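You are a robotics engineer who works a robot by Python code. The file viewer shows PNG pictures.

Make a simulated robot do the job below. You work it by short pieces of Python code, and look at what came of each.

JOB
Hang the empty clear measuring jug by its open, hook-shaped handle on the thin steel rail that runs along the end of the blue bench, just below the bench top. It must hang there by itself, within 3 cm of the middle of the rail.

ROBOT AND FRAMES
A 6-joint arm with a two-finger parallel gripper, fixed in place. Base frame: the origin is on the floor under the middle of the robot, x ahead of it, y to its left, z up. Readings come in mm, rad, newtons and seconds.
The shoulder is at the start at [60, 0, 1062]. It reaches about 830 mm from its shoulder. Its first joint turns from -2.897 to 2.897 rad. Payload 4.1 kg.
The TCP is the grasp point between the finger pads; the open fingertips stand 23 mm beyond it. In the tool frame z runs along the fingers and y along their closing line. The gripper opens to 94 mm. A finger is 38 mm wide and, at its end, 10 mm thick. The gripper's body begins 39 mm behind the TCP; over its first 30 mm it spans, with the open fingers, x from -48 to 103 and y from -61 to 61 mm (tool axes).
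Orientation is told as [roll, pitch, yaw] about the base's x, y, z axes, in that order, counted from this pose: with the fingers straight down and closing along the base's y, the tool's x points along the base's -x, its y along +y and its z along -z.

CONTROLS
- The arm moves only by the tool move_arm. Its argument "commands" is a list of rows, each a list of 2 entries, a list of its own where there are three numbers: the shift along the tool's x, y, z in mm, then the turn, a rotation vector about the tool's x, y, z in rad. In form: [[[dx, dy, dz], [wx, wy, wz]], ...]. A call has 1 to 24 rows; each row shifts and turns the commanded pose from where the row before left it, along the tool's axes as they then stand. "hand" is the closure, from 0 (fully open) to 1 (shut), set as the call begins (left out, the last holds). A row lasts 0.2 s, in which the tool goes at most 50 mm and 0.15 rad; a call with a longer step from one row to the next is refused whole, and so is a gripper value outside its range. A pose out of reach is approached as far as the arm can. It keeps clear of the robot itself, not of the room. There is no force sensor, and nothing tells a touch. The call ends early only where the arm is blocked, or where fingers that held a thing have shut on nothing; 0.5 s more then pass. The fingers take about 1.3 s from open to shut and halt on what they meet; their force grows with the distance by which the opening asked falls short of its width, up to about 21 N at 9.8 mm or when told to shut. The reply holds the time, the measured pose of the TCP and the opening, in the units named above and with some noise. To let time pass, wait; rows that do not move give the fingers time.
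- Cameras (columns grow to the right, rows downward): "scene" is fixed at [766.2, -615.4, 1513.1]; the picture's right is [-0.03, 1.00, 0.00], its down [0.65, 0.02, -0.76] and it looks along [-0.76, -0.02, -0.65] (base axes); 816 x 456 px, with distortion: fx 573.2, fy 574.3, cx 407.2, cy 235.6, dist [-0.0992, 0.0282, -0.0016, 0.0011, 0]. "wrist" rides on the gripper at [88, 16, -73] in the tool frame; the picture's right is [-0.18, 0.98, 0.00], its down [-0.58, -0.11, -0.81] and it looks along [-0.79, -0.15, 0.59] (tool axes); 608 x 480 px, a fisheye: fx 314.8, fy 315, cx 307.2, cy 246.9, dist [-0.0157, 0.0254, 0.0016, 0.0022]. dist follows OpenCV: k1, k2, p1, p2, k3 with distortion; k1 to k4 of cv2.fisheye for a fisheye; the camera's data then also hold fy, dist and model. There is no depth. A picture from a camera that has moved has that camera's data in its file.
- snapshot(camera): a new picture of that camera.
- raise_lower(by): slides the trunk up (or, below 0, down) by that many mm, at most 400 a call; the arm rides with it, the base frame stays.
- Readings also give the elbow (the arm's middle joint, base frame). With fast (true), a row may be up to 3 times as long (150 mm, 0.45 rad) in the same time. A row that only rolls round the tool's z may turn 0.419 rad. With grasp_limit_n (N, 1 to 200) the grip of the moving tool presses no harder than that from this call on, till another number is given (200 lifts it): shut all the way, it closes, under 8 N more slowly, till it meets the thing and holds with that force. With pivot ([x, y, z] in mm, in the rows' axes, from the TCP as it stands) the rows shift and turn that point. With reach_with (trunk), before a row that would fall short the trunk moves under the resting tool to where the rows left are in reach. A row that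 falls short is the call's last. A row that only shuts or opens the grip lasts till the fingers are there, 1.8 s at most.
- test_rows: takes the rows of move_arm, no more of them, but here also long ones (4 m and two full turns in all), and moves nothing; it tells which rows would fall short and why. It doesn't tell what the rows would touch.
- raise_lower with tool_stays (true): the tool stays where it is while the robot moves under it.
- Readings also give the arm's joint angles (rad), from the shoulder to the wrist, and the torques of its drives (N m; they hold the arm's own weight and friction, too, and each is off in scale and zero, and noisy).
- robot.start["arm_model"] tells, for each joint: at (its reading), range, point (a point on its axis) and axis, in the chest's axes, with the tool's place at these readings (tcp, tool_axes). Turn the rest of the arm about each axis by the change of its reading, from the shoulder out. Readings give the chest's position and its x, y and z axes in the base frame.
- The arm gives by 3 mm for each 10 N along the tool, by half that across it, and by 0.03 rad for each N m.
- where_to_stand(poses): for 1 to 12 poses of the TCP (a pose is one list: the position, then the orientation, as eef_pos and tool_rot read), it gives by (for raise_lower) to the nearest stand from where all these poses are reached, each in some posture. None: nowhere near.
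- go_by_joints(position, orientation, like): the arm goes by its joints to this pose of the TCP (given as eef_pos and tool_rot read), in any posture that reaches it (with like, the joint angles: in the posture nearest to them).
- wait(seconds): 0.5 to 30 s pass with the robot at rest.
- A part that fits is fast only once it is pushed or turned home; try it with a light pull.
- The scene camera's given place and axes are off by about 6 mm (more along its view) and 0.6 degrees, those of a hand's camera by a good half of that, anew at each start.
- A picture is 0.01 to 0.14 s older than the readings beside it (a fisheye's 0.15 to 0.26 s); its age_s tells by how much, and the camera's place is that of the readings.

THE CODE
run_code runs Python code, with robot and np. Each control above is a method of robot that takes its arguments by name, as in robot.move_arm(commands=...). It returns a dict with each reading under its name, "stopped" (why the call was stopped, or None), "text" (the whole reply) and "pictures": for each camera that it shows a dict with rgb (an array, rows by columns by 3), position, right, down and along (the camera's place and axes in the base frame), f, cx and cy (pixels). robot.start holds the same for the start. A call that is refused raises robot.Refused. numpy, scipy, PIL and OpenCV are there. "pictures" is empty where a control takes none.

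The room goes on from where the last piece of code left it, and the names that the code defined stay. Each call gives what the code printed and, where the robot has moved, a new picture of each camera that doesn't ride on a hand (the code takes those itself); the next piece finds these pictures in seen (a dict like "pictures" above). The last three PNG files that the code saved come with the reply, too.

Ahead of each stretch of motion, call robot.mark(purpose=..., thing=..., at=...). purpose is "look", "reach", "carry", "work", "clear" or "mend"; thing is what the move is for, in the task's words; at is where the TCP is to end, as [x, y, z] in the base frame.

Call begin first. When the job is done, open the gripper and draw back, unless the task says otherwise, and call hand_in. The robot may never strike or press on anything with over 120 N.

Request:
begin()

```text
The code runs in /workdir/runs/start0.
t: 0.0
eef_pos: [-160.9, -342.2, 1060.0]
tool_rot: [0.0, 0.0, 0.0]
gripper_width: 93.9
joint angles: [2.143, 0.187, 0.0, 1.869, 0.0, 1.087, -2.143]
joint torques: [-0.82, -12.27, 0.03, -7.29, 0.1, -0.07, -0.06]
elbow: [11.1, -78.7, 1362.8]
trunk travel left (down, up): [-492.0, 98.0]
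chest position: [-0.9, -0.4, 1061.7]
chest axes: [[1.0, 0.0, 0.0001], [0.0, 1.0, 0.0], [-0.0001, 0.0, 1.0]]
at 0 s; pictures: scene
```

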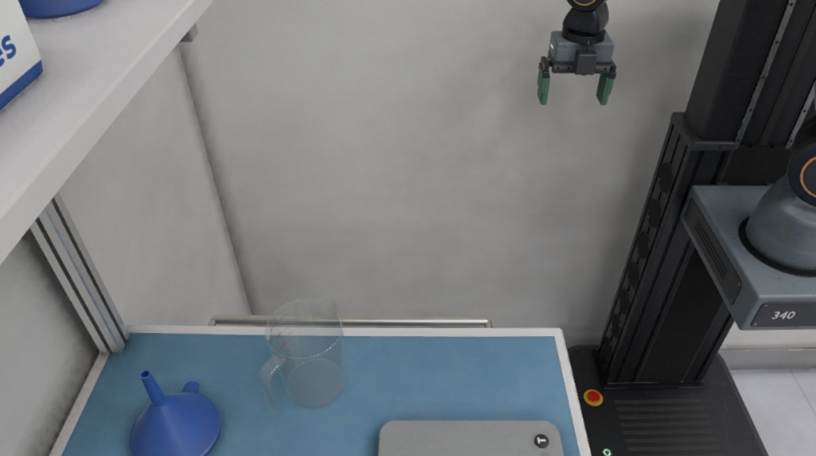

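```python
from PIL import Image
import cv2
print({k:v for k,v in robot.start.items() if k not in('pictures','text')})
s=robot.snapshot(camera='scene'); w=robot.snapshot(camera='wrist')
S0=s['pictures']['scene']; W0=w['pictures']['wrist']
for p in (S0,W0): print({k:v for k,v in p.items() if k!='rgb'})
Image.fromarray(S0['rgb']).crop((190,270,520,456)).resize((1650,930),Image.LANCZOS).save('s.png')
Image.fromarray(W0['rgb']).resize((1216,960),Image.LANCZOS).save('w.png')
```

```text
{'stopped': None, 't': 0.0, 'eef_pos': [-160.9, -342.2, 1060.0], 'tool_rot': [0.0, 0.0, 0.0], 'gripper_width': 93.9, 'joint angles': [2.143, 0.187, 0.0, 1.869, 0.0, 1.087, -2.143], 'joint torques': [-0.82, -12.27, 0.03, -7.29, 0.1, -0.07, -0.06], 'elbow': [11.1, -78.7, 1362.8], 'trunk travel left (down, up)': [-492.0, 98.0], 'chest position': [-0.9, -0.4, 1061.7], 'chest axes': [[1.0, 0.0, 0.0001], [0.0, 1.0, 0.0], [-0.0001, 0.0, 1.0]], 'arm_model': {'at': [2.14344, 0.18658, 0.0, 1.86855, 0.0, 1.08647, -2.14361], 'range': [[-2.86234, 2.86234], [-1.46608, 2.05949], [0.0, 0.0], [0.03491, 2.56563], [-2.86234, 2.86234], [-2.00713, 2.00713], [-3.00197, 3.00197]], 'point': [[60.1, 0.0, -160.8], [60.1, 0.0, 0.1], [50.7, -14.6, 92.1], [9.4, -78.6, 300.1], [-51.4, -172.9, 282.0], [-161.3, -343.3, 175.3], [-161.3, -343.3, 105.3]], 'axis': [[-0.0001, 0.0, -1.0], [0.8405, -0.5419, -0.0001], [0.0, 0.0, 0.0], [0.8405, -0.5419, -0.0001], [-0.4796, -0.7438, -0.4656], [0.8405, -0.5419, -0.0001], [-0.0001, 0.0001, -1.0]], 'slides': [False, False, False, False, False, False, False], 'tcp': [-161.3, -343.3, -1.7], 'tool_axes': [[-1.0, -0.0002, 0.0001], [-0.0002, 1.0, 0.0001], [-0.0001, 0.0001, -1.0]]}}
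{'position': array([ 766.2, -615.4, 1513.1]), 'right': array([-0.0297,  0.9996,  0.    ]), 'down': array([ 0.6529,  0.0194, -0.7572]), 'along': array([-0.7568, -0.0225, -0.6532]), 'f': 573.2, 'cx': 407.2, 'cy': 235.6, 'fy': 574.3, 'dist': array([-0.0992,  0.0282, -0.0016,  0.0011,  0.    ]), 'model': 'radial', 'age_s': 0.05}
{'position': array([-248.7, -328.1, 1133. ]), 'right': array([1.833e-01, 9.830e-01, 2.000e-04]), 'down': array([ 0.5823, -0.1088,  0.8057]), 'along': array([ 0.7921, -0.1476, -0.5923]), 'f': 314.8, 'cx': 307.2, 'cy': 246.9, 'fy': 315.0, 'dist': array([-0.0157,  0.0254,  0.0016,  0.0022]), 'model': 'fisheye', 'age_s': 0.205}
at 0 s; pictures: s.png, w.png
```

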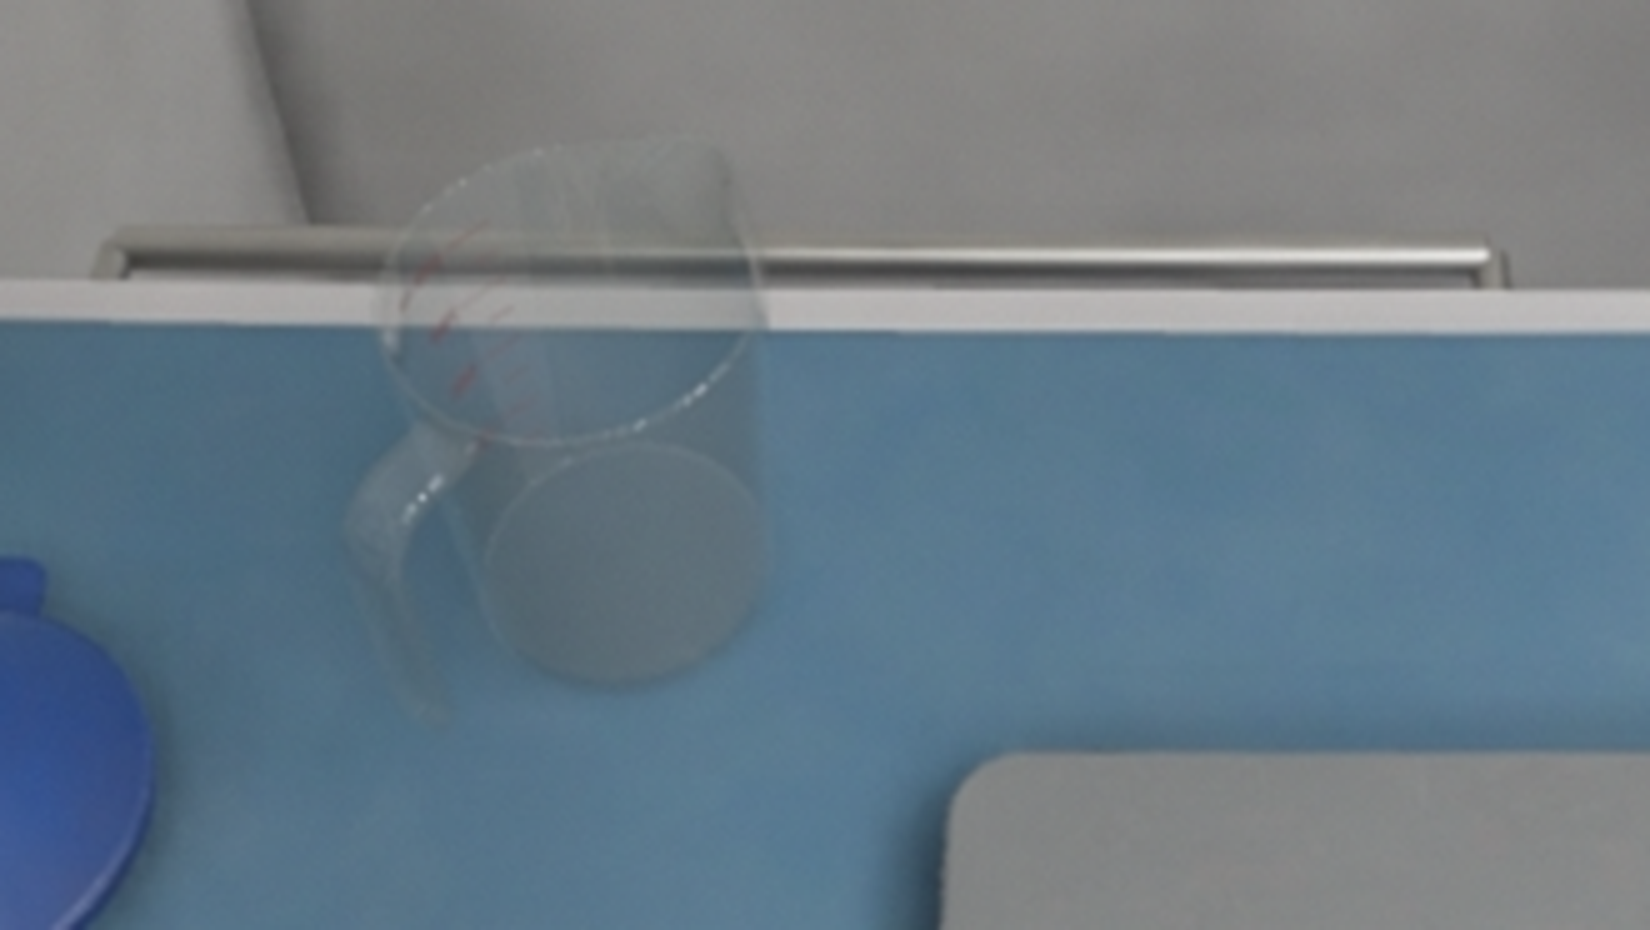

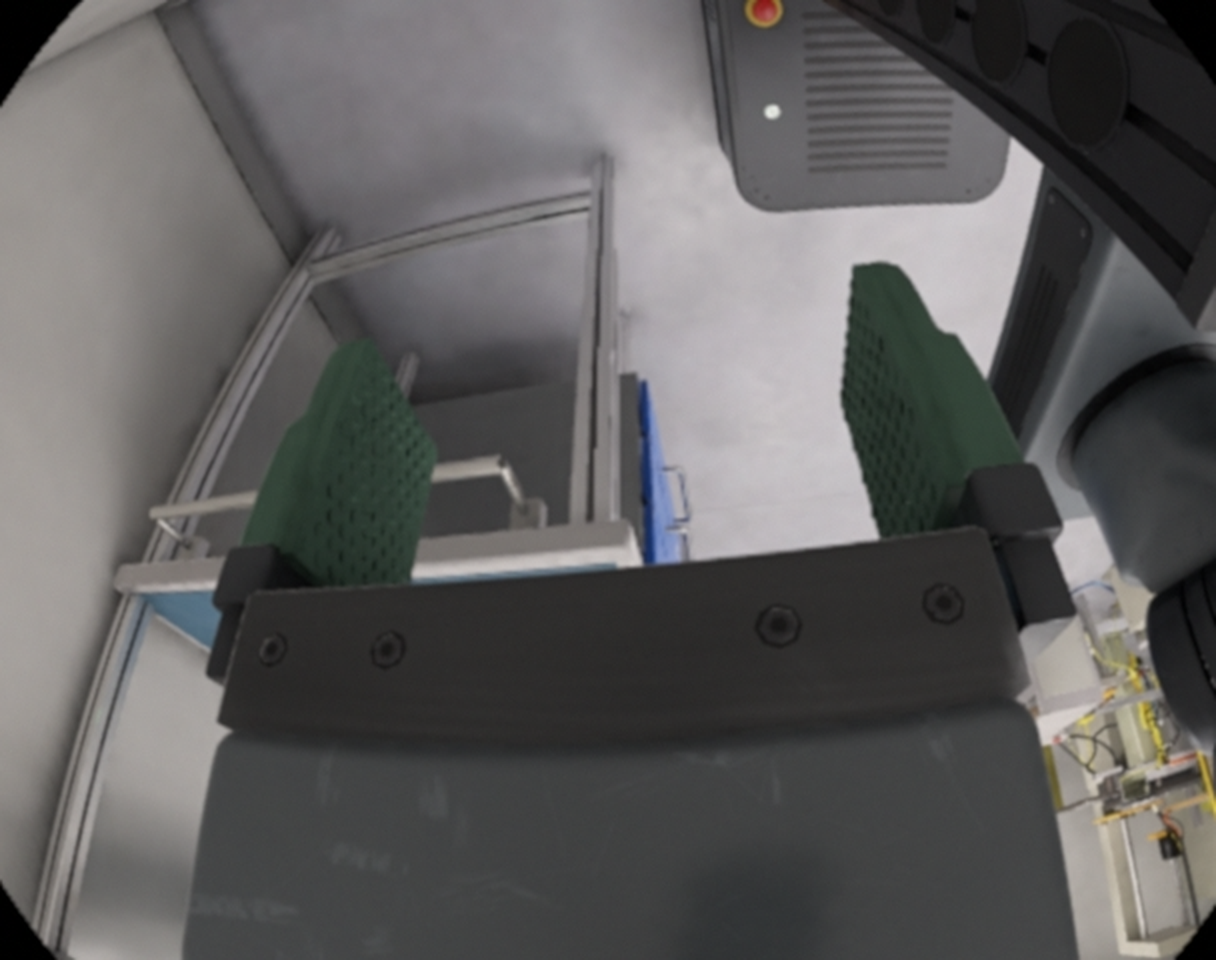

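```python
def avg(cam,n=8):
    ps=[robot.snapshot(camera=cam)['pictures'][cam] for i in range(n)]
    p=dict(ps[-1]); p['rgb']=np.mean([q['rgb'].astype(float) for q in ps],0)
    for k in ('position','right','down','along'): p[k]=np.mean([q[k] for q in ps],0)
    return p
def Kof(p): return np.array([[p['f'],0,p['cx']],[0,p['fy'],p['cy']],[0,0,1.]])
def Rof(p): return np.array([p['right'],p['down'],p['along']]).T
def ray(p,u,v):
    pt=np.array([[[u,v]]],float)
    if p['model']=='fisheye': n=cv2.fisheye.undistortPoints(pt,Kof(p),np.array(p['dist'],float))[0,0]
    else: n=cv2.undistortPoints(pt,Kof(p),np.array(p['dist'],float))[0,0]
    d=Rof(p)@np.array([n[0],n[1],1]); return np.array(p['position'],float),d/np.linalg.norm(d)
def proj(p,X):
    X=np.atleast_2d(np.array(X,float)); c=(X-p['position'])@Rof(p)
    if p['model']=='fisheye':
        r=np.hypot(c[:,0],c[:,1]); th=np.arctan2(r,c[:,2]); k=p['dist']
        td=th*(1+k[0]*th**2+k[1]*th**4+k[2]*th**6+k[3]*th**8)
        return np.c_[p['cx']+p['f']*td*c[:,0]/r,p['cy']+p['fy']*td*c[:,1]/r]
    return cv2.projectPoints(c,np.zeros(3),np.zeros(3),Kof(p),np.array(p['dist'],float))[0][:,0]
def tri(*rs):
    A=np.zeros((3,3));b=np.zeros(3)
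    for o,d in rs:
        M=np.eye(3)-np.outer(d,d);A+=M;b+=M@o
    X=np.linalg.solve(A,b)
    return X.round(1),[round(float(np.linalg.norm(np.cross(X-o,d))),1) for o,d in rs]
def onz(p,u,v,z):
    o,d=ray(p,u,v); return o+d*(z-o[2])/d[2]
def crop(p,box,sc,name,pts=None,gain=None,grid=10,lines=None):
    x0,y0,x1,y1=box
    im=p['rgb'][y0:y1,x0:x1].astype(np.float32)
    if gain:
        lo,hi=np.percentile(im,gain),np.percentile(im,100-gain); im=(im-lo)/(hi-lo)*255
    im=np.clip(cv2.resize(im,None,fx=sc,fy=sc,interpolation=cv2.INTER_CUBIC),0,255).astype(np.uint8).copy()
    f=lambda u,v:(int(round((u-x0+.5)*sc-.5)),int(round((v-y0+.5)*sc-.5)))
    if grid:
        for u in range((x0//grid+1)*grid,x1,grid):
            a=f(u,0)[0]; cv2.line(im,(a,0),(a,8),(255,255,0),1); cv2.putText(im,str(u),(a-14,22),0,.4,(255,255,0),1)
        for v in range((y0//grid+1)*grid,y1,grid):
            a=f(0,v)[1]; cv2.line(im,(0,a),(8,a),(255,255,0),1); cv2.putText(im,str(v),(10,a+4),0,.4,(255,255,0),1)
    if pts is not None:
        for u,v in pts:
            if abs(u)<5000 and abs(v)<5000: cv2.circle(im,f(u,v),1,(255,0,0),-1)
    Image.fromarray(im).save(name)
S0=avg('scene',12); W0=avg('wrist',8)
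crop(W0,(40,200,360,330),5,'a.png',grid=20)
crop(S0,(90,290,350,370),6,'b.png',grid=20)
crop(S0,(440,290,620,370),8,'c.png',grid=20)
```

```text
at 0 s; pictures: a.png, b.png, c.png
```

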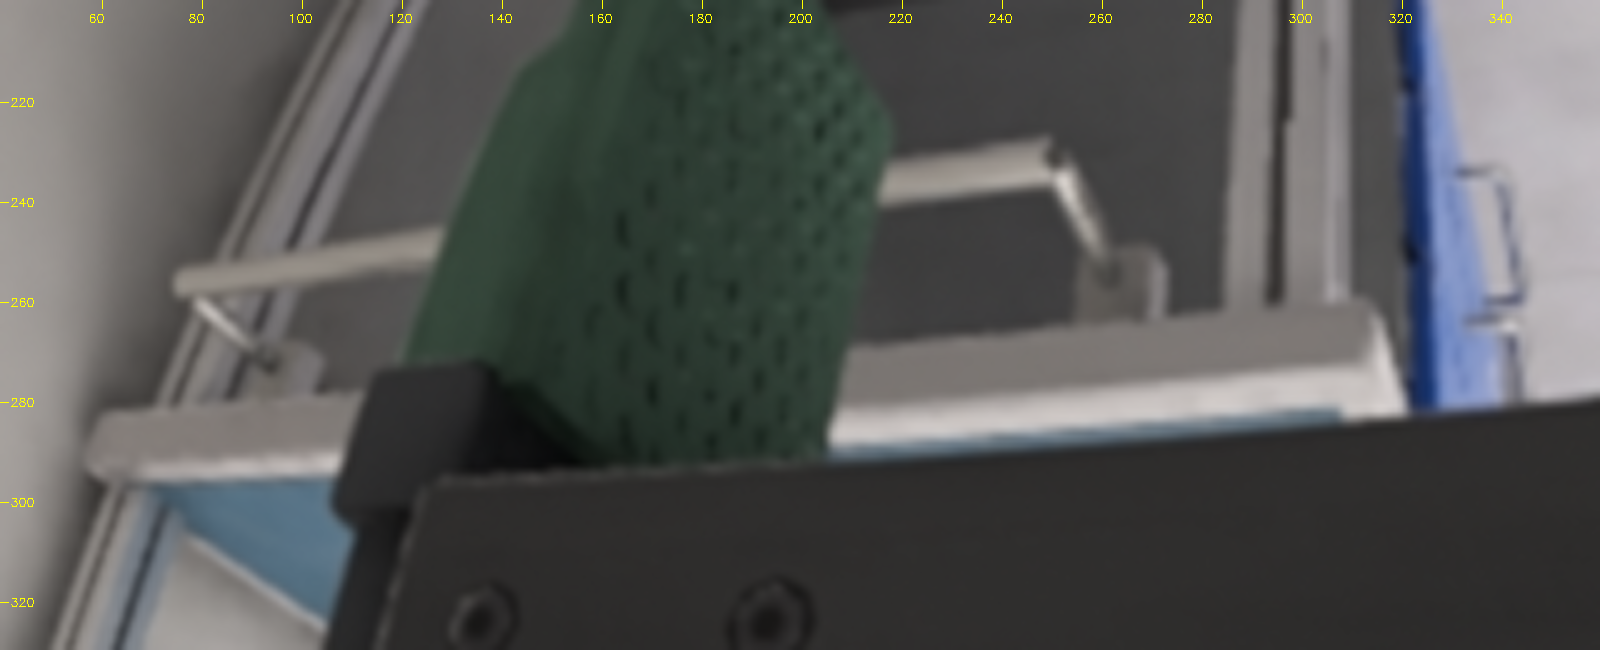

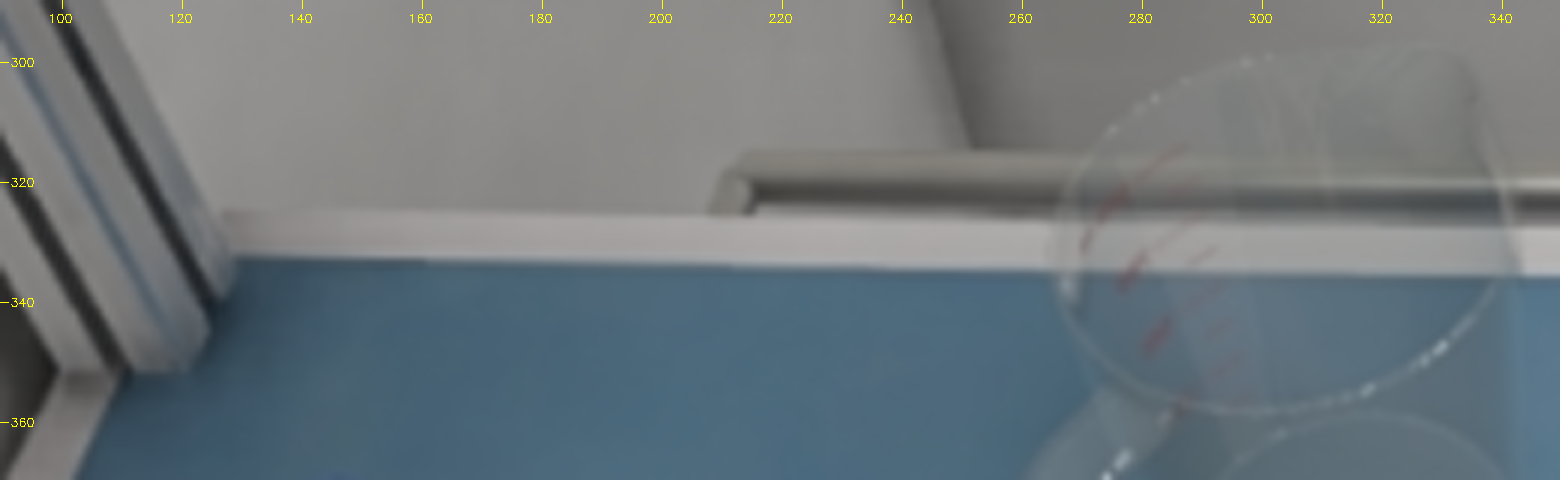

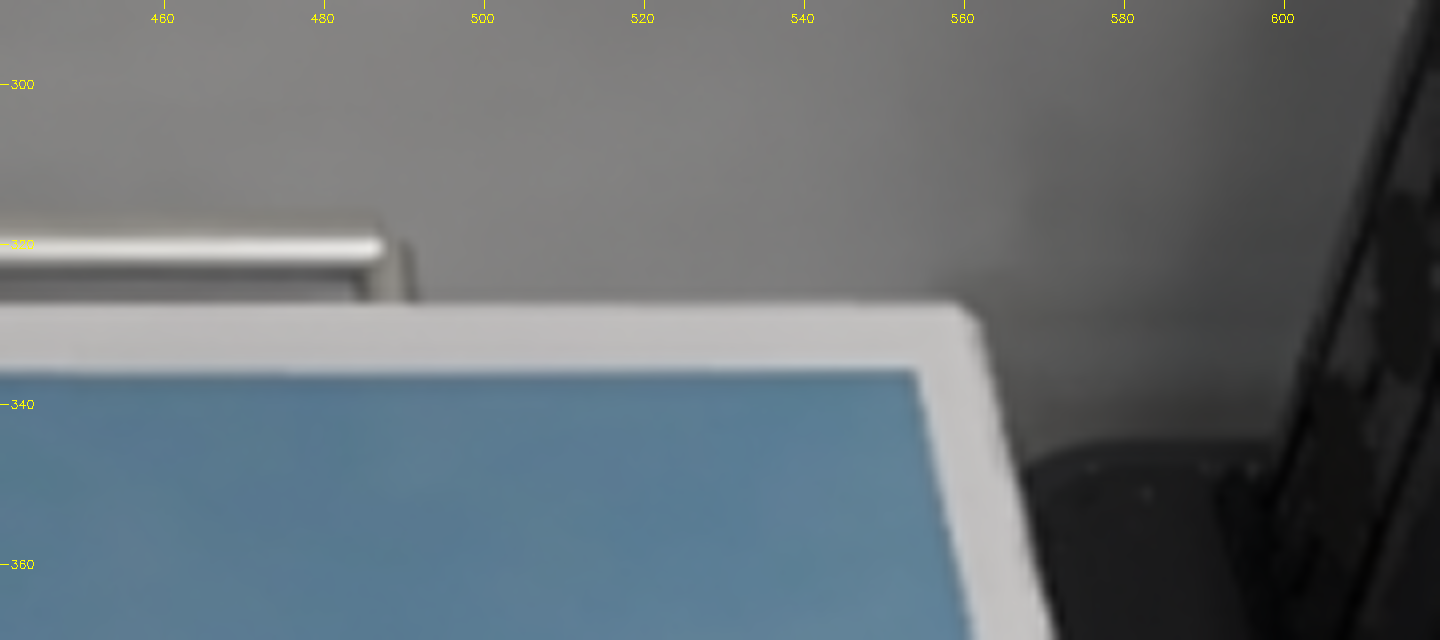

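```python
print('rail +y',tri(ray(S0,487.5,320),ray(W0,250,231.5)))
print('rail -y',tri(ray(S0,212,318.5),ray(W0,76,256)))
print('mat corner',tri(ray(S0,553.7,335.7),ray(W0,307.5,281)))
print('estop',tri(ray(S0,593.5,397),ray(W0,382,5)))
print('led',tri(ray(S0,606.5,452),ray(W0,386,55.5)))
crop(S0,(245,285,365,425),8,'a.png',gain=0.5)
crop(S0,(520,0,640,120),8,'b.png',pts=proj(S0,[[-160.9,-342.2+s*47,1060-z] for s in(-1,1) for z in (0,23)]+[[-160.9+x,-342.2+s*47,1037] for s in(-1,1) for x in (-19,19)]))
```

```text
rail +y (array([ 142. , -501.5,  794.4]), [0.3, 0.3])
rail -y (array([ 147.3, -963.2,  787.6]), [1.2, 1.2])
mat corner (array([ 222.7, -415.5,  854.9]), [0.1, 0.1])
estop (array([ -75.4, -161. ,  249.6]), [1.2, 1.2])
led (array([  77.6, -160. ,  246.7]), [1.4, 1.4])
at 0 s; pictures: a.png, b.png
```

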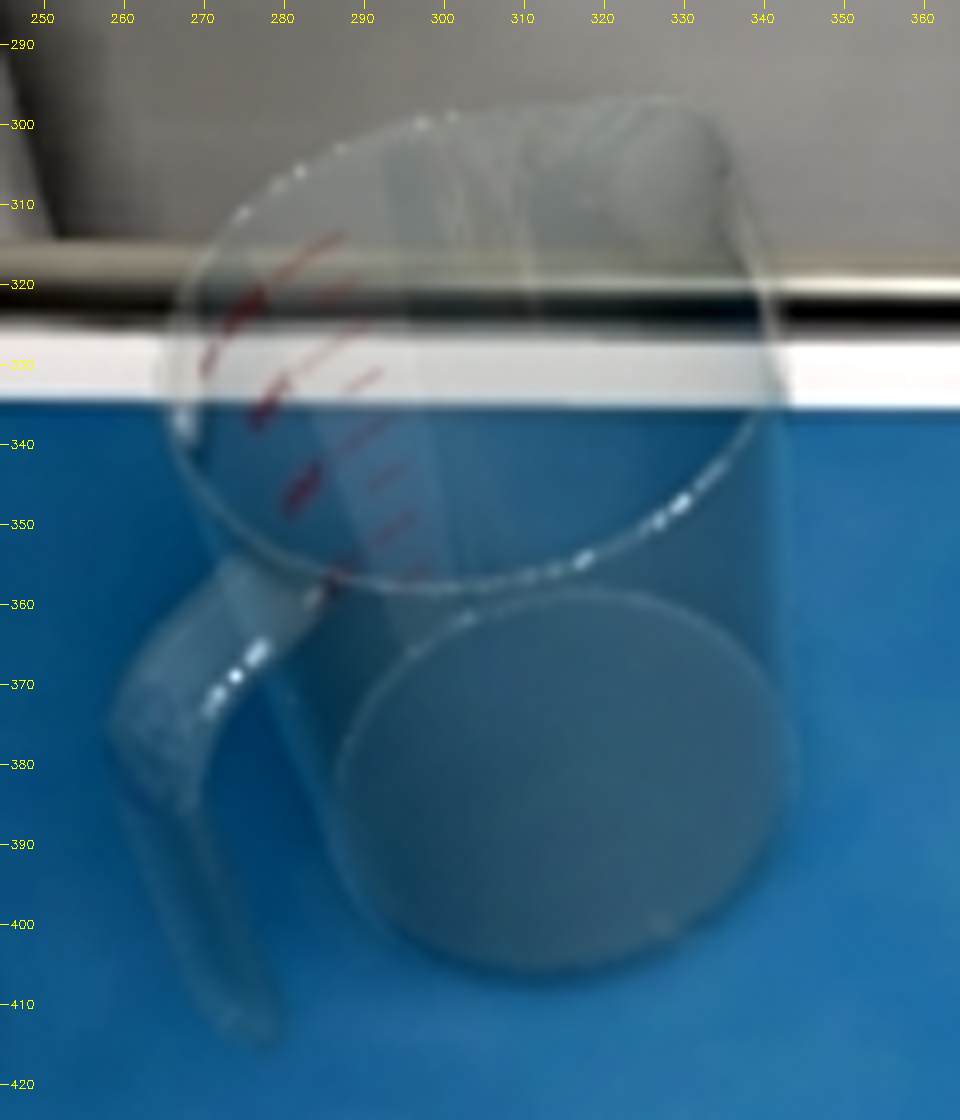

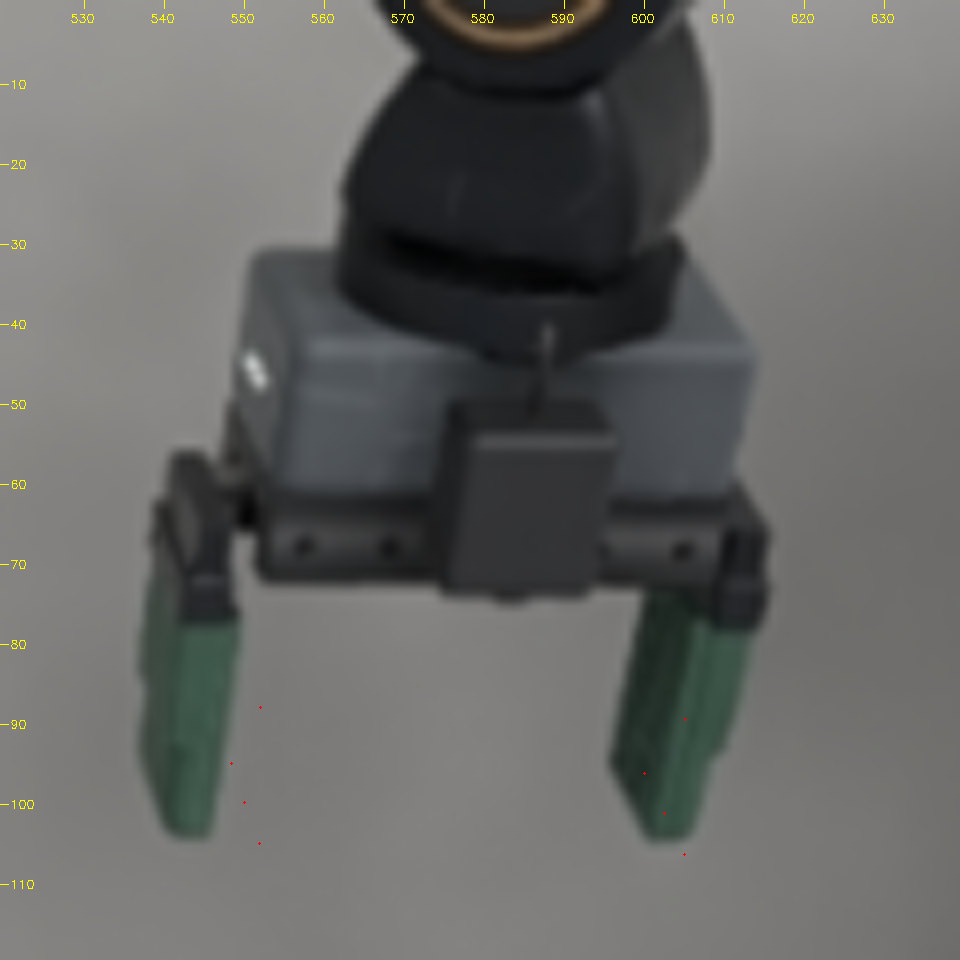

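```python
from scipy.optimize import least_squares
zb=855
base=[(286.5,382),(290,372),(296,366),(303,361.8),(316,358.5),(330,362),(340,371),(343.5,381),(340,393),(330,402),(313,406.5),(300,404),(291,396)]
rim=[(266,330),(267.5,320),(275,311),(282,306),(287,303),(267,338),(272,348),(283,355.5),(298,358),(310,356.7),(317.5,354.5),(327,349.7),(330,347.3),(337,340),(341,330)]
def circ(P):
    r=least_squares(lambda q:np.hypot(P[:,0]-q[0],P[:,1]-q[1])-q[2],[*P.mean(0)[:2],50]); return r.x.round(1),np.abs(r.fun).max().round(1)
print(circ(np.array([onz(S0,*q,zb+2) for q in base])))
for h in (100,110,120,130,140,150): print(h,circ(np.array([onz(S0,*q,zb+h) for q in rim])), onz(S0,331,298.5,zb+h).round(), onz(S0,279,357,zb+h-10).round())
for q in [(200,325.2),(350,327),(500,327.3),(559,327.2),(130,332.3),(105,356),(60,455),(583,455),(380,425),(555,422),(175,428),(220,425)]: print(q,onz(S0,*q,zb).round(1))
for q in [(313,272),(210,285),(100,291),(62,293)]: print(q,onz(W0,*q,zb).round(1))
```

```text
(array([ 314.4, -754.9,   38.9]), np.float64(1.5))
100 (array([ 299.8, -760.2,   48.7]), np.float64(1.1)) [ 250. -732.  955.] [ 341. -786.  945.]
110 (array([ 308.2, -757.6,   47.8]), np.float64(1.1)) [ 259. -730.  965.] [ 348. -783.  955.]
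120 (array([ 316.6, -755. ,   46.9]), np.float64(1.1)) [ 269. -728.  975.] [ 356. -780.  965.]
130 (array([ 324.9, -752.5,   46.1]), np.float64(1.1)) [ 278. -726.  985.] [ 363. -777.  975.]
140 (array([ 333.3, -749.9,   45.2]), np.float64(1.0)) [ 287. -724.  995.] [ 371. -774.  985.]
150 (array([ 341.6, -747.3,   44.3]), np.float64(1.0)) [ 296. -721. 1005.] [ 378. -771.  995.]
(200, 325.2) [ 219.9 -944.7  855. ]
(350, 327) [ 214.2 -717.1  855. ]
(500, 327.3) [ 208.4 -493.7  855. ]
(559, 327.2) [ 206.3 -405.1  855. ]
(130, 332.3) [  238.8 -1048.4   855. ]
(105, 356) [  284.4 -1068.9   855. ]
(60, 455) [  440.3 -1063.6   855. ]
(583, 455) [ 412.6 -408.3  855. ]
(380, 425) [ 376. -662.  855.]
(555, 422) [ 366.5 -436.2  855. ]
(175, 428) [ 392.9 -926.9  855. ]
(220, 425) [ 385.2 -869.   855. ]
(313, 272) [ 194.7 -400.8  855. ]
(210, 285) [ 207.9 -598.1  855. ]
(100, 291) [ 203.4 -894.2  855. ]
(62, 293) [  203.4 -1049.6   855. ]
at 0 s; pictures: none, as the robot has not moved
```

```python
from scipy.spatial.transform import Rotation as Rot
def onplane(p,u,v,P0,n):
    o,d=ray(p,u,v); return o+d*((P0-o)@n)/(d@n)
C=np.array([314.5,-755,855.]); 
for hd in (-29,-32):
    a=np.radians(hd); e=np.array([np.cos(a),np.sin(a),0]); n=np.array([-e[1],e[0],0])
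    for off,pts in ((8,[(285,360),(277,365.5),(271,372),(269.3,382),(272,392),(279,411)]),(-8,[(273,354),(264,363),(258.5,373),(260,384),(270,410)])):
        print(hd,off,[(round((X-C)@e),round(X[2]-855)) for X in [onplane(S0,*q,C+n*off,n) for q in pts]])
am=robot.start['arm_model']
def fk(q,chest=1061.7,allp=False):
    T=np.eye(4); P=[]
    for i in range(7):
        ax=np.array(am['axis'][i]); p=np.array(am['point'][i]); P.append(T[:3,:3]@p+T[:3,3]+[-0.9,-0.4,chest])
        if np.linalg.norm(ax)<.5: continue
        R=Rot.from_rotvec(ax/np.linalg.norm(ax)*(q[i]-am['at'][i])).as_matrix()
        M=np.eye(4);M[:3,:3]=R;M[:3,3]=p-R@p;T=T@M
    pos=T[:3,:3]@am['tcp']+T[:3,3]+[-0.9,-0.4,chest]; R=T[:3,:3]@np.array(am['tool_axes']).T
    return (pos,R,P) if allp else (pos,R)
R00=np.diag([-1.,1,-1])
def rpy2R(r): return Rot.from_euler('xyz',r).as_matrix()@R00
def R2rpy(R): return Rot.from_matrix(R@R00).as_euler('xyz')
def ik(p,R,q0,chest=1061.7):
    idx=[0,1,3,4,5,6]
    def f(x):
        q=np.zeros(7);q[idx]=x;a,b=fk(q,chest); return np.r_[a-p,200*Rot.from_matrix(b@R.T).as_rotvec()]
    lo,hi=np.array(am['range'])[idx].T
    r=least_squares(f,np.clip(np.array(q0)[idx],lo+1e-3,hi-1e-3),bounds=(lo,hi));q=np.zeros(7);q[idx]=r.x
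    return q,np.linalg.norm(r.fun)
def side(head,pitch):
    h,p=np.radians([head,pitch]); z=np.array([np.cos(h)*np.cos(p),np.sin(h)*np.cos(p),-np.sin(p)]); x=np.array([np.cos(h)*np.sin(p),np.sin(h)*np.sin(p),np.cos(p)])
    return np.array([x,np.cross(z,x),z]).T
np.set_printoptions(suppress=True,precision=3,linewidth=160)
q=[1.2,.8,0,1,0,-.4,0]
for nm,p,R,ch in [('look',[280,-625,1000],side(-75,8),1062),('pre',[292,-670,905],side(-75,8),1062),('grasp',[311,-737,903],side(-75,8),1062),('mid',[200,-730,940],side(-60,8),1062),('above',[75,-720,920],side(-44,8),1062),('hook',[75,-720,745],side(-44,8),890),('hook',[75,-720,745],side(-44,8),800)]:
    q,e=ik(np.array(p,float),R,q,ch); print(nm,q,round(e,1),fk(q,ch,True)[2][3].round(),fk(q,ch,True)[2][5].round())
piv=np.array([145,-730,791.])
for ch in (890,800):
  for t in (15,30,45):
    Rt=Rot.from_rotvec([0,-np.radians(t),0]).as_matrix(); p=piv+Rt@(np.array([75,-720,745])-piv)
    q,e=ik(p,Rt@side(-44,8),q,ch); print(ch,t,p.round(),q,round(e,1),fk(q,ch,True)[2][5].round())
print('walls',[onz(W0,*q,0).round() for q in [(95,5),(150,110),(300,78),(165,115)]])
print('shelf',[onplane(S0,*q,np.array([205,0,0]),np.array([1.,0,0])).round() for q in [(212,3),(195,38)]])
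```

```text
-29 8 [(48, 111), (62, 116), (72, 116), (79, 104), (79, 84), (76, 40)]
-29 -8 [(50, 114), (66, 115), (78, 109), (80, 90), (77, 30)]
-32 8 [(46, 107), (59, 111), (69, 110), (75, 97), (75, 77), (73, 33)]
-32 -8 [(49, 110), (64, 110), (75, 103), (78, 83), (75, 23)]
look [ 1.195  0.774  0.     1.668  0.194 -0.737  3.002] 4.3 [ 149. -228. 1260.] [ 239. -455. 1025.]
pre [ 1.202  1.106  0.     1.355  0.189 -0.755  3.002] 6.0 [ 166. -276. 1170.] [ 252. -500.  930.]
grasp [ 1.222  1.334  0.     0.877  0.179 -0.507  2.997] 0.0 [ 166. -294. 1100.] [ 266. -568.  928.]
mid [ 1.371  1.106  0.     1.219 -0.073 -0.606  3.002] 65.2 [ 118. -290. 1170.] [ 171. -555.  965.]
above [ 1.617  1.099  0.     1.396 -0.522 -0.9    3.002] 124.4 [  45. -295. 1172.] [  35. -526.  925.]
hook [ 1.618  1.106  0.     1.393 -0.524 -0.902  3.002] 124.2 [  45. -295.  998.] [  34. -526.  750.]
hook [ 1.587  0.911  0.     1.47  -0.433 -0.782  3.002] 133.1 [  55. -269.  963.] [  51. -528.  744.]
890 15 [  89. -720.  728.] [ 1.577  1.186  0.     1.361 -0.404 -1.043  3.002] 151.5 [  56. -522.  715.]
890 30 [ 107. -720.  716.] [ 1.519  1.266  0.     1.297 -0.27  -1.148  3.002] 181.8 [  86. -523.  687.]
890 45 [ 128. -720.  709.] [ 1.388  1.812  0.     0.035  0.675 -0.283  3.002] 193.2 [ 173. -618.  723.]
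800 15 [  89. -720.  728.] [1.747 1.687 0.    0.035 1.726 1.1   1.541] 31.0 [ -54. -635.  713.]
800 30 [ 107. -720.  716.] [1.704 1.763 0.    0.035 2.009 1.107 1.503] 27.7 [ -25. -631.  664.]
800 45 [ 128. -720.  709.] [1.641 1.825 0.    0.035 2.292 1.117 1.474] 23.2 [  15. -625.  625.]
walls [array([ -316., -1091.,     0.]), array([  186., -1084.,     0.]), array([ 216., -442.,    0.]), array([  231., -1029.,     0.])]
shelf [array([ 205., -825., 1326.]), array([ 205., -851., 1291.])]
at 0 s; pictures: none, as the robot has not moved
```

```python
HD=-65.5; PT=6
Cj=np.array([314,-749,855.]); u=np.array([np.cos(np.radians(HD)),np.sin(np.radians(HD)),0])
q=[1.2,.8,0,1.3,-.5,-.4,-2.6]
dl=HD+30.5; ud=np.array([np.cos(np.radians(dl)),np.sin(np.radians(dl)),0]); H=np.array([83,-722,745.])-12*ud
L=[('look',Cj-120*u+[0,0,205],side(HD+2,PT),1062),('look2',Cj-120*u+[0,0,95],side(HD+2,PT),952),('pre',Cj-75*u+[0,0,52],side(HD,PT),952),('grasp',Cj-12*u+[0,0,50],side(HD,PT),952),('lift',Cj-12*u+[0,0,95],side(HD,PT),952),('mid',[200,-725,950],side(-52,PT),952),('above',H+[0,0,205],side(dl,PT),952),('hook',H,side(dl,PT),750)]
for t in (15,30,45,55):
    Rt=Rot.from_rotvec([0,-np.radians(t),0]).as_matrix(); L.append((t,piv+Rt@(H-piv),Rt@side(dl,PT),750))
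for nm,p,R,ch in L:
    q[3]=max(q[3],.9); q,e=ik(np.array(p,float),R,q,ch); P=fk(q,ch,True)[2]; print(nm,np.round(p),q,round(e,1),P[3].round(),P[5].round(),round(np.linalg.norm(P[5]-P[1])))
    if nm=='look': qlook=q.copy()
for j in (0.035,.1,.2,.3): P=fk([0,0,0,j,0,0,0],1062,True)[2]; print(j,np.linalg.norm(P[5]-P[1]))
print(robot.where_to_stand(poses=[[*map(float,p),*map(float,R2rpy(R))] for nm,p,R,ch in L[7:]])['text'])
print(robot.where_to_stand(poses=[[*map(float,p),*map(float,R2rpy(R))] for nm,p,R,ch in L[2:11]])['text'])
q0=np.array(am['at'])
for s in np.linspace(0,1,6): print(fk(q0+(qlook-q0)*s)[0].round())
```

```text
look [ 264. -640. 1060.] [ 1.314  0.687  0.     1.629 -0.335 -0.666 -2.896] 0.0 [ 117. -219. 1280.] [ 186. -482. 1079.] 498
look2 [ 264. -640.  950.] [ 1.314  0.687  0.     1.629 -0.335 -0.666 -2.896] 0.0 [ 117. -219. 1170.] [ 186. -482.  969.] 498
pre [ 283. -681.  907.] [ 1.289  0.887  0.     1.406 -0.247 -0.631 -2.956] 0.0 [ 133. -255. 1121.] [ 210. -521.  926.] 542
grasp [ 309. -738.  905.] [ 1.274  1.099  0.     0.998 -0.309 -0.44  -2.874] 0.0 [ 145. -282. 1062.] [ 236. -578.  924.] 605
lift [ 309. -738.  950.] [ 1.274  1.023  0.     1.002 -0.365 -0.371 -2.813] 0.0 [ 143. -273. 1084.] [ 236. -578.  969.] 604
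mid [ 200 -725  950] [ 1.515  0.955  0.     1.131 -1.07  -0.704 -2.266] 0.0 [  74. -276. 1103.] [  92. -586.  969.] 587
above [  73. -715.  950.] [ 1.78   1.138  0.     0.783 -1.532 -1.158 -1.908] 0.0 [  -3. -292. 1050.] [ -71. -614.  969.] 628
hook [  73. -715.  745.] [ 1.78   1.142  0.     0.784 -1.53  -1.158 -1.913] 0.0 [  -3. -293.  847.] [ -71. -614.  764.] 628
15 [  88. -715.  728.] [ 1.757  1.221  0.     0.801 -1.273 -1.244 -1.946] 0.0 [   3. -301.  823.] [ -57. -614.  709.] 626
30 [ 106. -715.  715.] [ 1.712  1.304  0.     0.794 -1.025 -1.332 -1.942] 0.0 [  15. -308.  797.] [ -28. -614.  659.] 627
45 [ 127. -715.  708.] [ 1.648  1.385  0.     0.762 -0.777 -1.409 -1.906] 0.0 [  35. -313.  772.] [  12. -614.  619.] 629
55 [ 141. -715.  706.] [ 1.596  1.436  0.     0.727 -0.608 -1.448 -1.869] 0.0 [  51. -314.  756.] [  44. -614.  598.] 632
0.035 650.1635334742374
0.1 651.8067095889072
0.2 652.9919694955771
0.3 652.5473980586596
by: None
by: None
[-162. -344. 1060.]
[-139. -441. 1041.]
[ -81. -534. 1034.]
[  12. -607. 1038.]
[ 133. -645. 1047.]
[ 264. -640. 1060.]
at 0 s; pictures: scene
```

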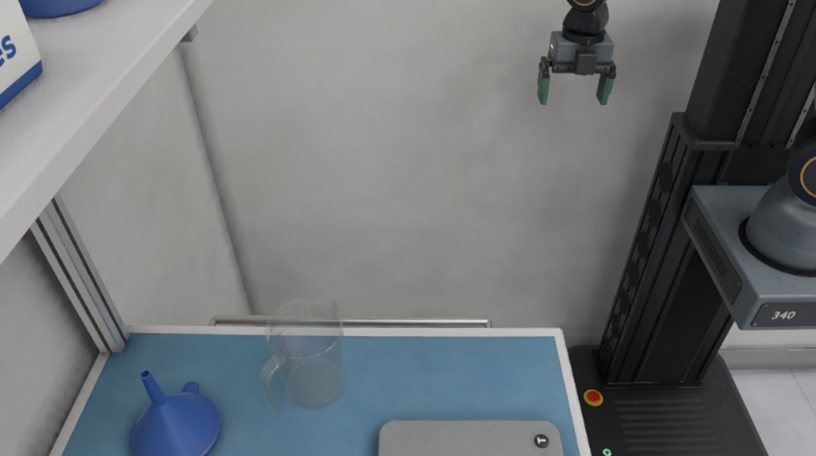

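```python
for nm,p,R,ch in L:
    print(nm,R2rpy(R),robot.where_to_stand(poses=[[*map(float,p),*map(float,R2rpy(R))]])['text'])
def rowsfrom(p,R,path):
    rows=[]
    for p2,R2 in path:
        rows.append([[float(x) for x in R.T@(np.array(p2)-p)],[float(x) for x in Rot.from_matrix(R.T@R2).as_rotvec()]]); p,R=np.array(p2,float),R2
    return rows
p0=np.array(robot.start['eef_pos']);
print(robot.test_rows(commands=rowsfrom(p0,R00,[(l[1],l[2]) for l in L[:7]]))['text'])
```

```text
look [0.    1.466 2.033] by: 0.0
look2 [0.    1.466 2.033] by: 0.0
pre [-0.     1.466  1.998] by: -100.0
grasp [-0.     1.466  1.998] by: -100.0
lift [-0.     1.466  1.998] by: -100.0
mid [0.    1.466 2.234] by: -100.0
above [0.    1.466 2.531] by: None
hook [0.    1.466 2.531] by: None
15 [-2.208  1.385  0.331] by: None
30 [-2.406  1.129  0.141] by: None
45 [-2.462  0.869  0.093] by: -400.0
55 [-2.483  0.695  0.078] by: -400.0
would fall short: row 1, 2, 3, 4, 5, 6, 7 (row 1: joint 4 at its end (1 is at the shoulder); short by 150.0 mm and 0.681 rad; another posture of the arm reaches the last pose; with reach_with the robot looks for a place from which the rows are in reach)
at 0 s; pictures: scene
```

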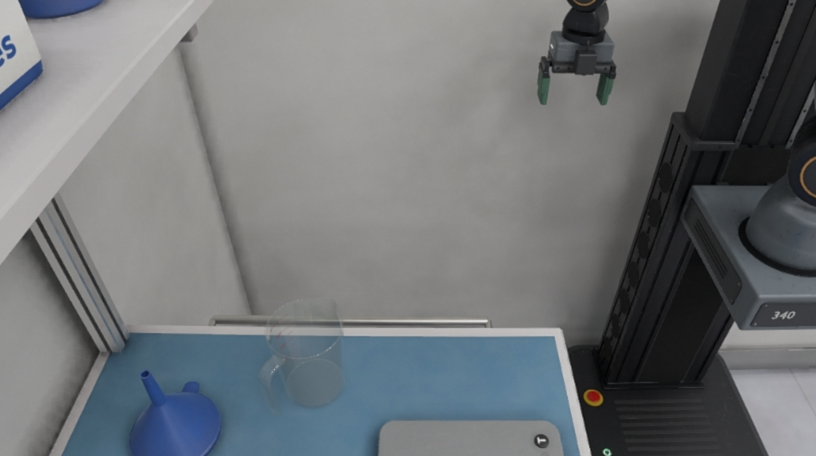

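```python
for yy in (-700,-715,-725,-735):
    p=np.array([73,yy,1060.]); R=side(dl,PT)
    qa,e=ik(p,R,[1.78,1.138,0,.783,-1.532,-1.158,-1.908]); qb=qa.copy(); qb[4]+=np.pi; qb[5]*=-1; qb[6]+=np.pi
    path=[fk(q0+(qb-q0)*s) for s in np.linspace(0,1,21)[1:]]
    path=[(a,Rot.from_matrix(b).as_matrix()) for a,b in path]
    print(yy,qb,robot.test_rows(commands=rowsfrom(p0,R00,path))['text'], robot.where_to_stand(poses=[[*p,*map(float,R2rpy(R))]])['text'])
```

```text
-700 [1.785 1.061 0.    0.928 1.637 1.167 1.16 ] every row is in reach by: 0.0
-715 [1.78  1.137 0.    0.784 1.609 1.158 1.234] every row is in reach by: None
-725 [1.777 1.201 0.    0.662 1.585 1.154 1.297] every row is in reach by: None
-735 [1.774 1.29  0.    0.492 1.549 1.151 1.386] every row is in reach by: None
at 0 s; pictures: scene
```

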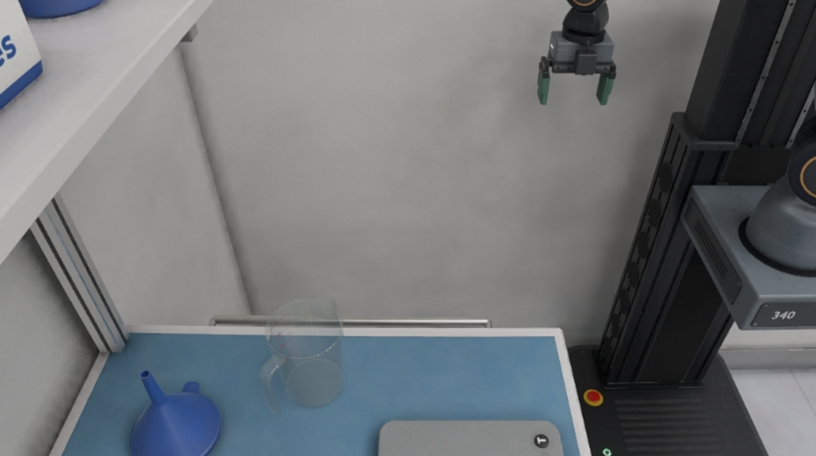

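```python
robot.mark(purpose='reach',thing='clear measuring jug',at=[309,-738,905])
def show(r): print({k:r.get(k) for k in ('stopped','t','eef_pos','tool_rot','gripper_width','joint angles','joint torques','chest position')})
nm,p,R,ch=L[0]
r=robot.go_by_joints(position=[float(x) for x in p],orientation=[float(x) for x in R2rpy(R)],like=[float(x) for x in qlook]); show(r)
r1=r; W1=avg('wrist',8); S1=avg('scene',8)
crop(W1,(0,0,608,480),2,'a.png',grid=40)
crop(S1,(300,130,640,380),4,'b.png',grid=20)
```

```text
{'stopped': None, 't': 2.7, 'eef_pos': [265.5, -640.2, 1059.9], 'tool_rot': [0.005, 1.456, 2.035], 'gripper_width': 93.9, 'joint angles': [1.314, 0.688, 0.0, 1.627, -0.335, -0.656, -2.896], 'joint torques': [-0.36, -18.97, 0.12, -7.7, 0.22, -1.27, -0.02], 'chest position': [-0.8, -0.6, 1061.7]}
at 3 s; pictures: scene, a.png, b.png
```

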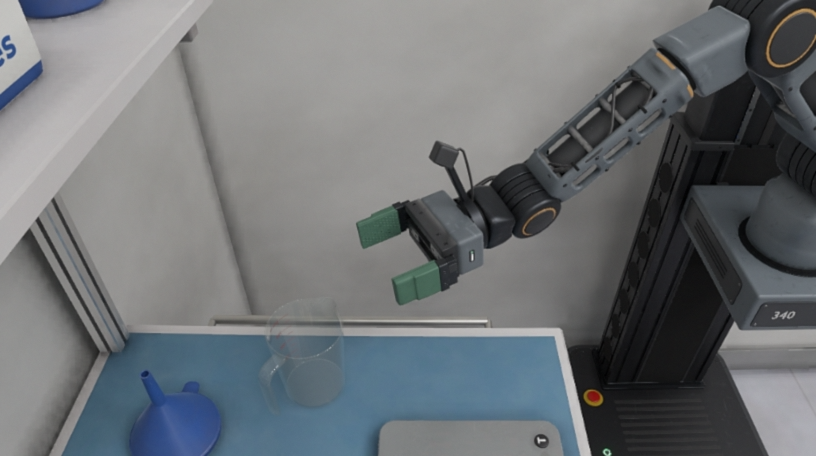

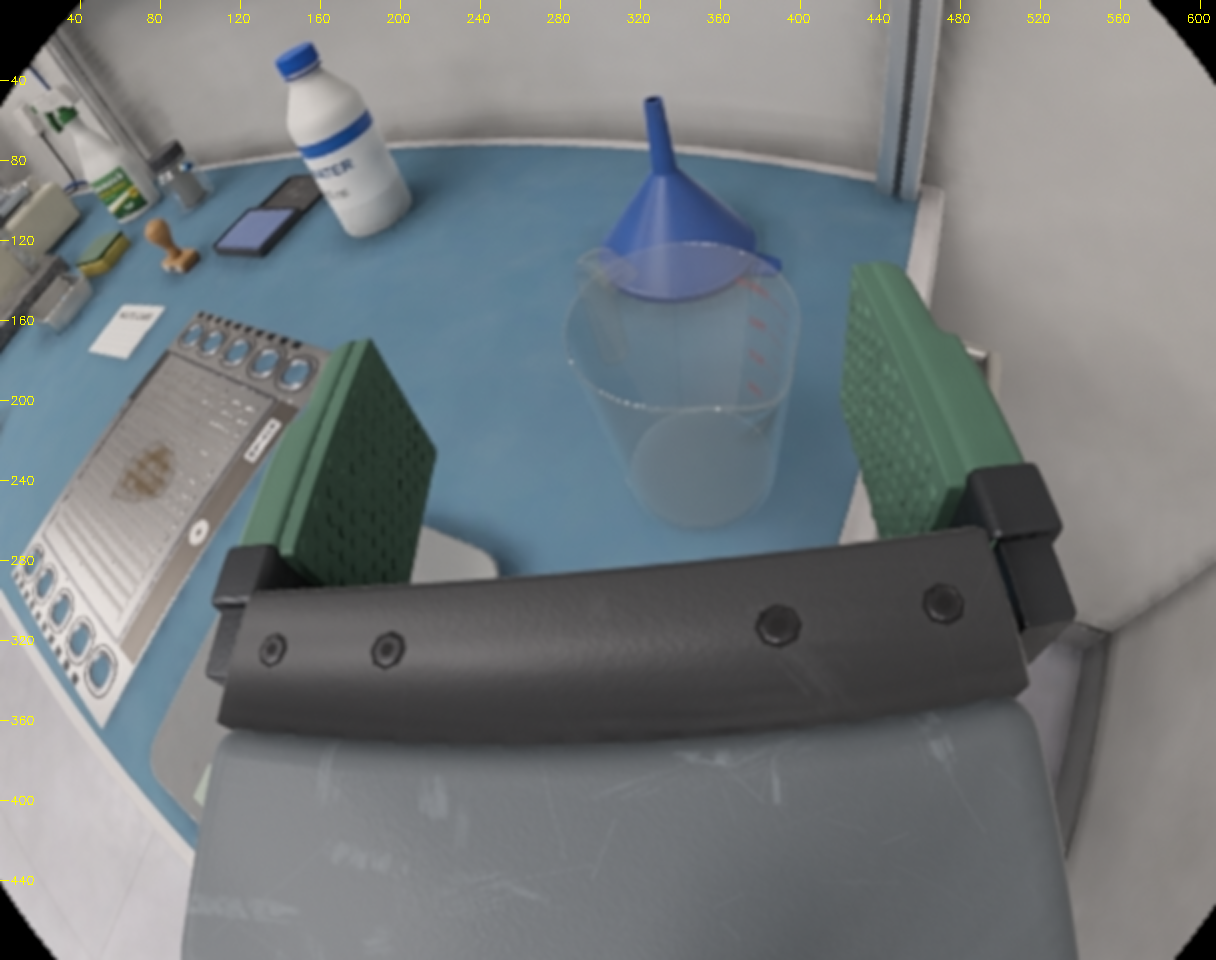

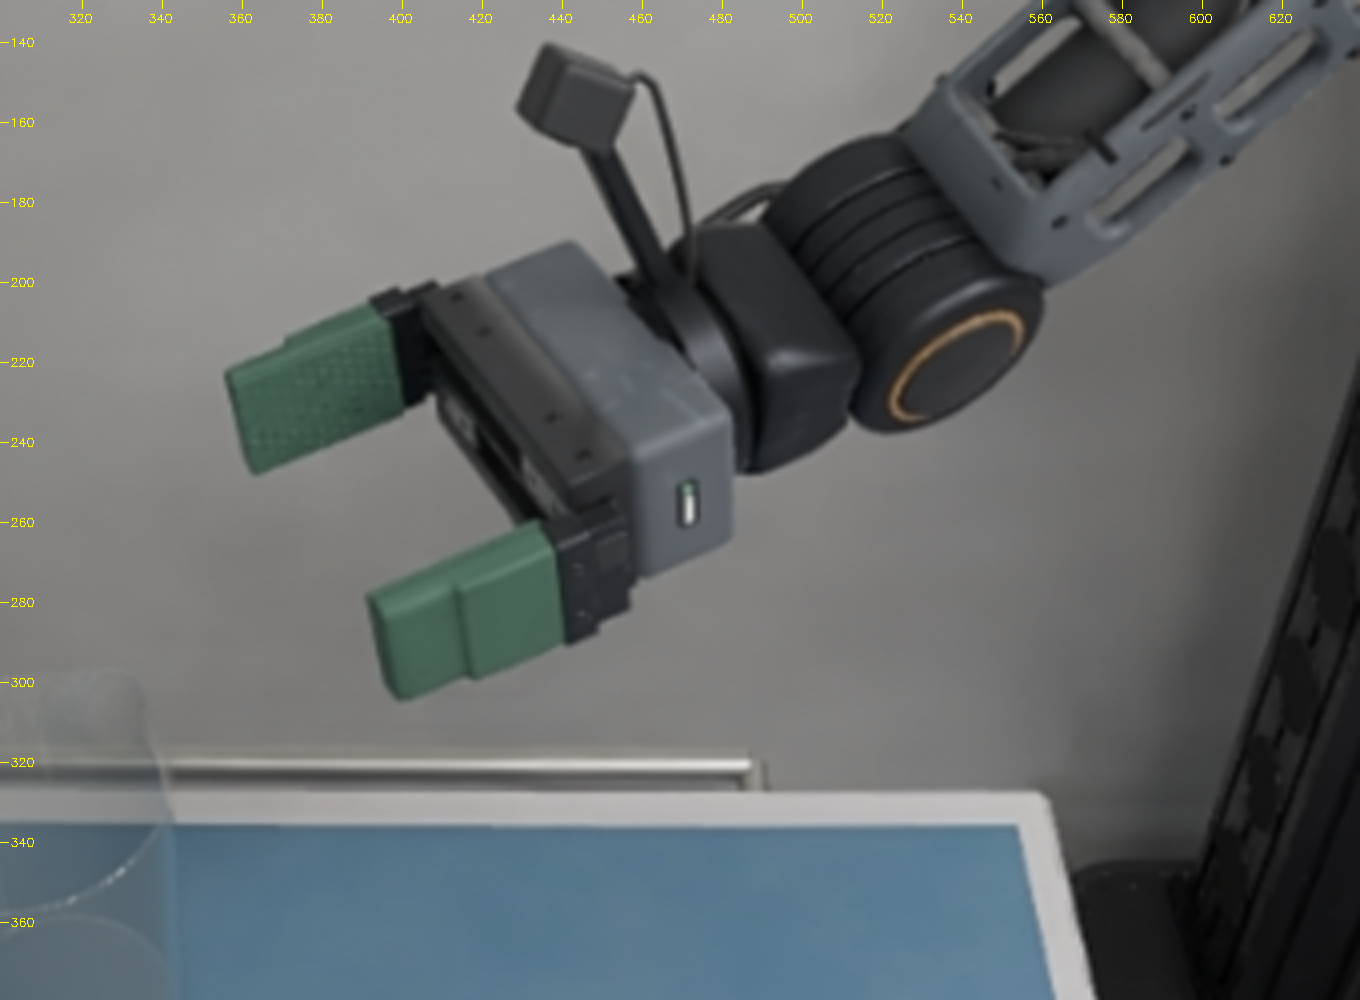

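```python
crop(W1,(270,110,420,275),7,'a.png',gain=0.5)
def pose(r): return np.array(r['eef_pos'],float),rpy2R(r['tool_rot'])
p1,R1=pose(r1)
FP=np.array([[x,y,z] for x in (-19,19) for y in (-47,47) for z in (23,)],float)
crop(W1,(100,110,540,320),3,'b.png',grid=20,pts=proj(W1,p1+FP@R1.T))
print(FP,proj(W1,p1+FP@R1.T),proj(S1,p1+FP@R1.T))
crop(S1,(345,195,470,315),8,'c.png',pts=proj(S1,p1+FP@R1.T))
print((W1['position']-p1)@R1, R1.T@Rof(W1))
```

```text
[[-19. -47.  23.]
 [-19.  47.  23.]
 [ 19. -47.  23.]
 [ 19.  47.  23.]] [[217.575 229.492]
 [414.971 205.954]
 [183.252 171.804]
 [420.815 136.095]] [[399.161 293.414]
 [368.534 243.415]
 [395.195 270.712]
 [363.796 220.908]]
[ 86.166  17.232 -72.389] [[-0.182 -0.584 -0.791]
 [ 0.983 -0.106 -0.148]
 [ 0.003 -0.805  0.594]]
at 3 s; pictures: a.png, b.png, c.png
```

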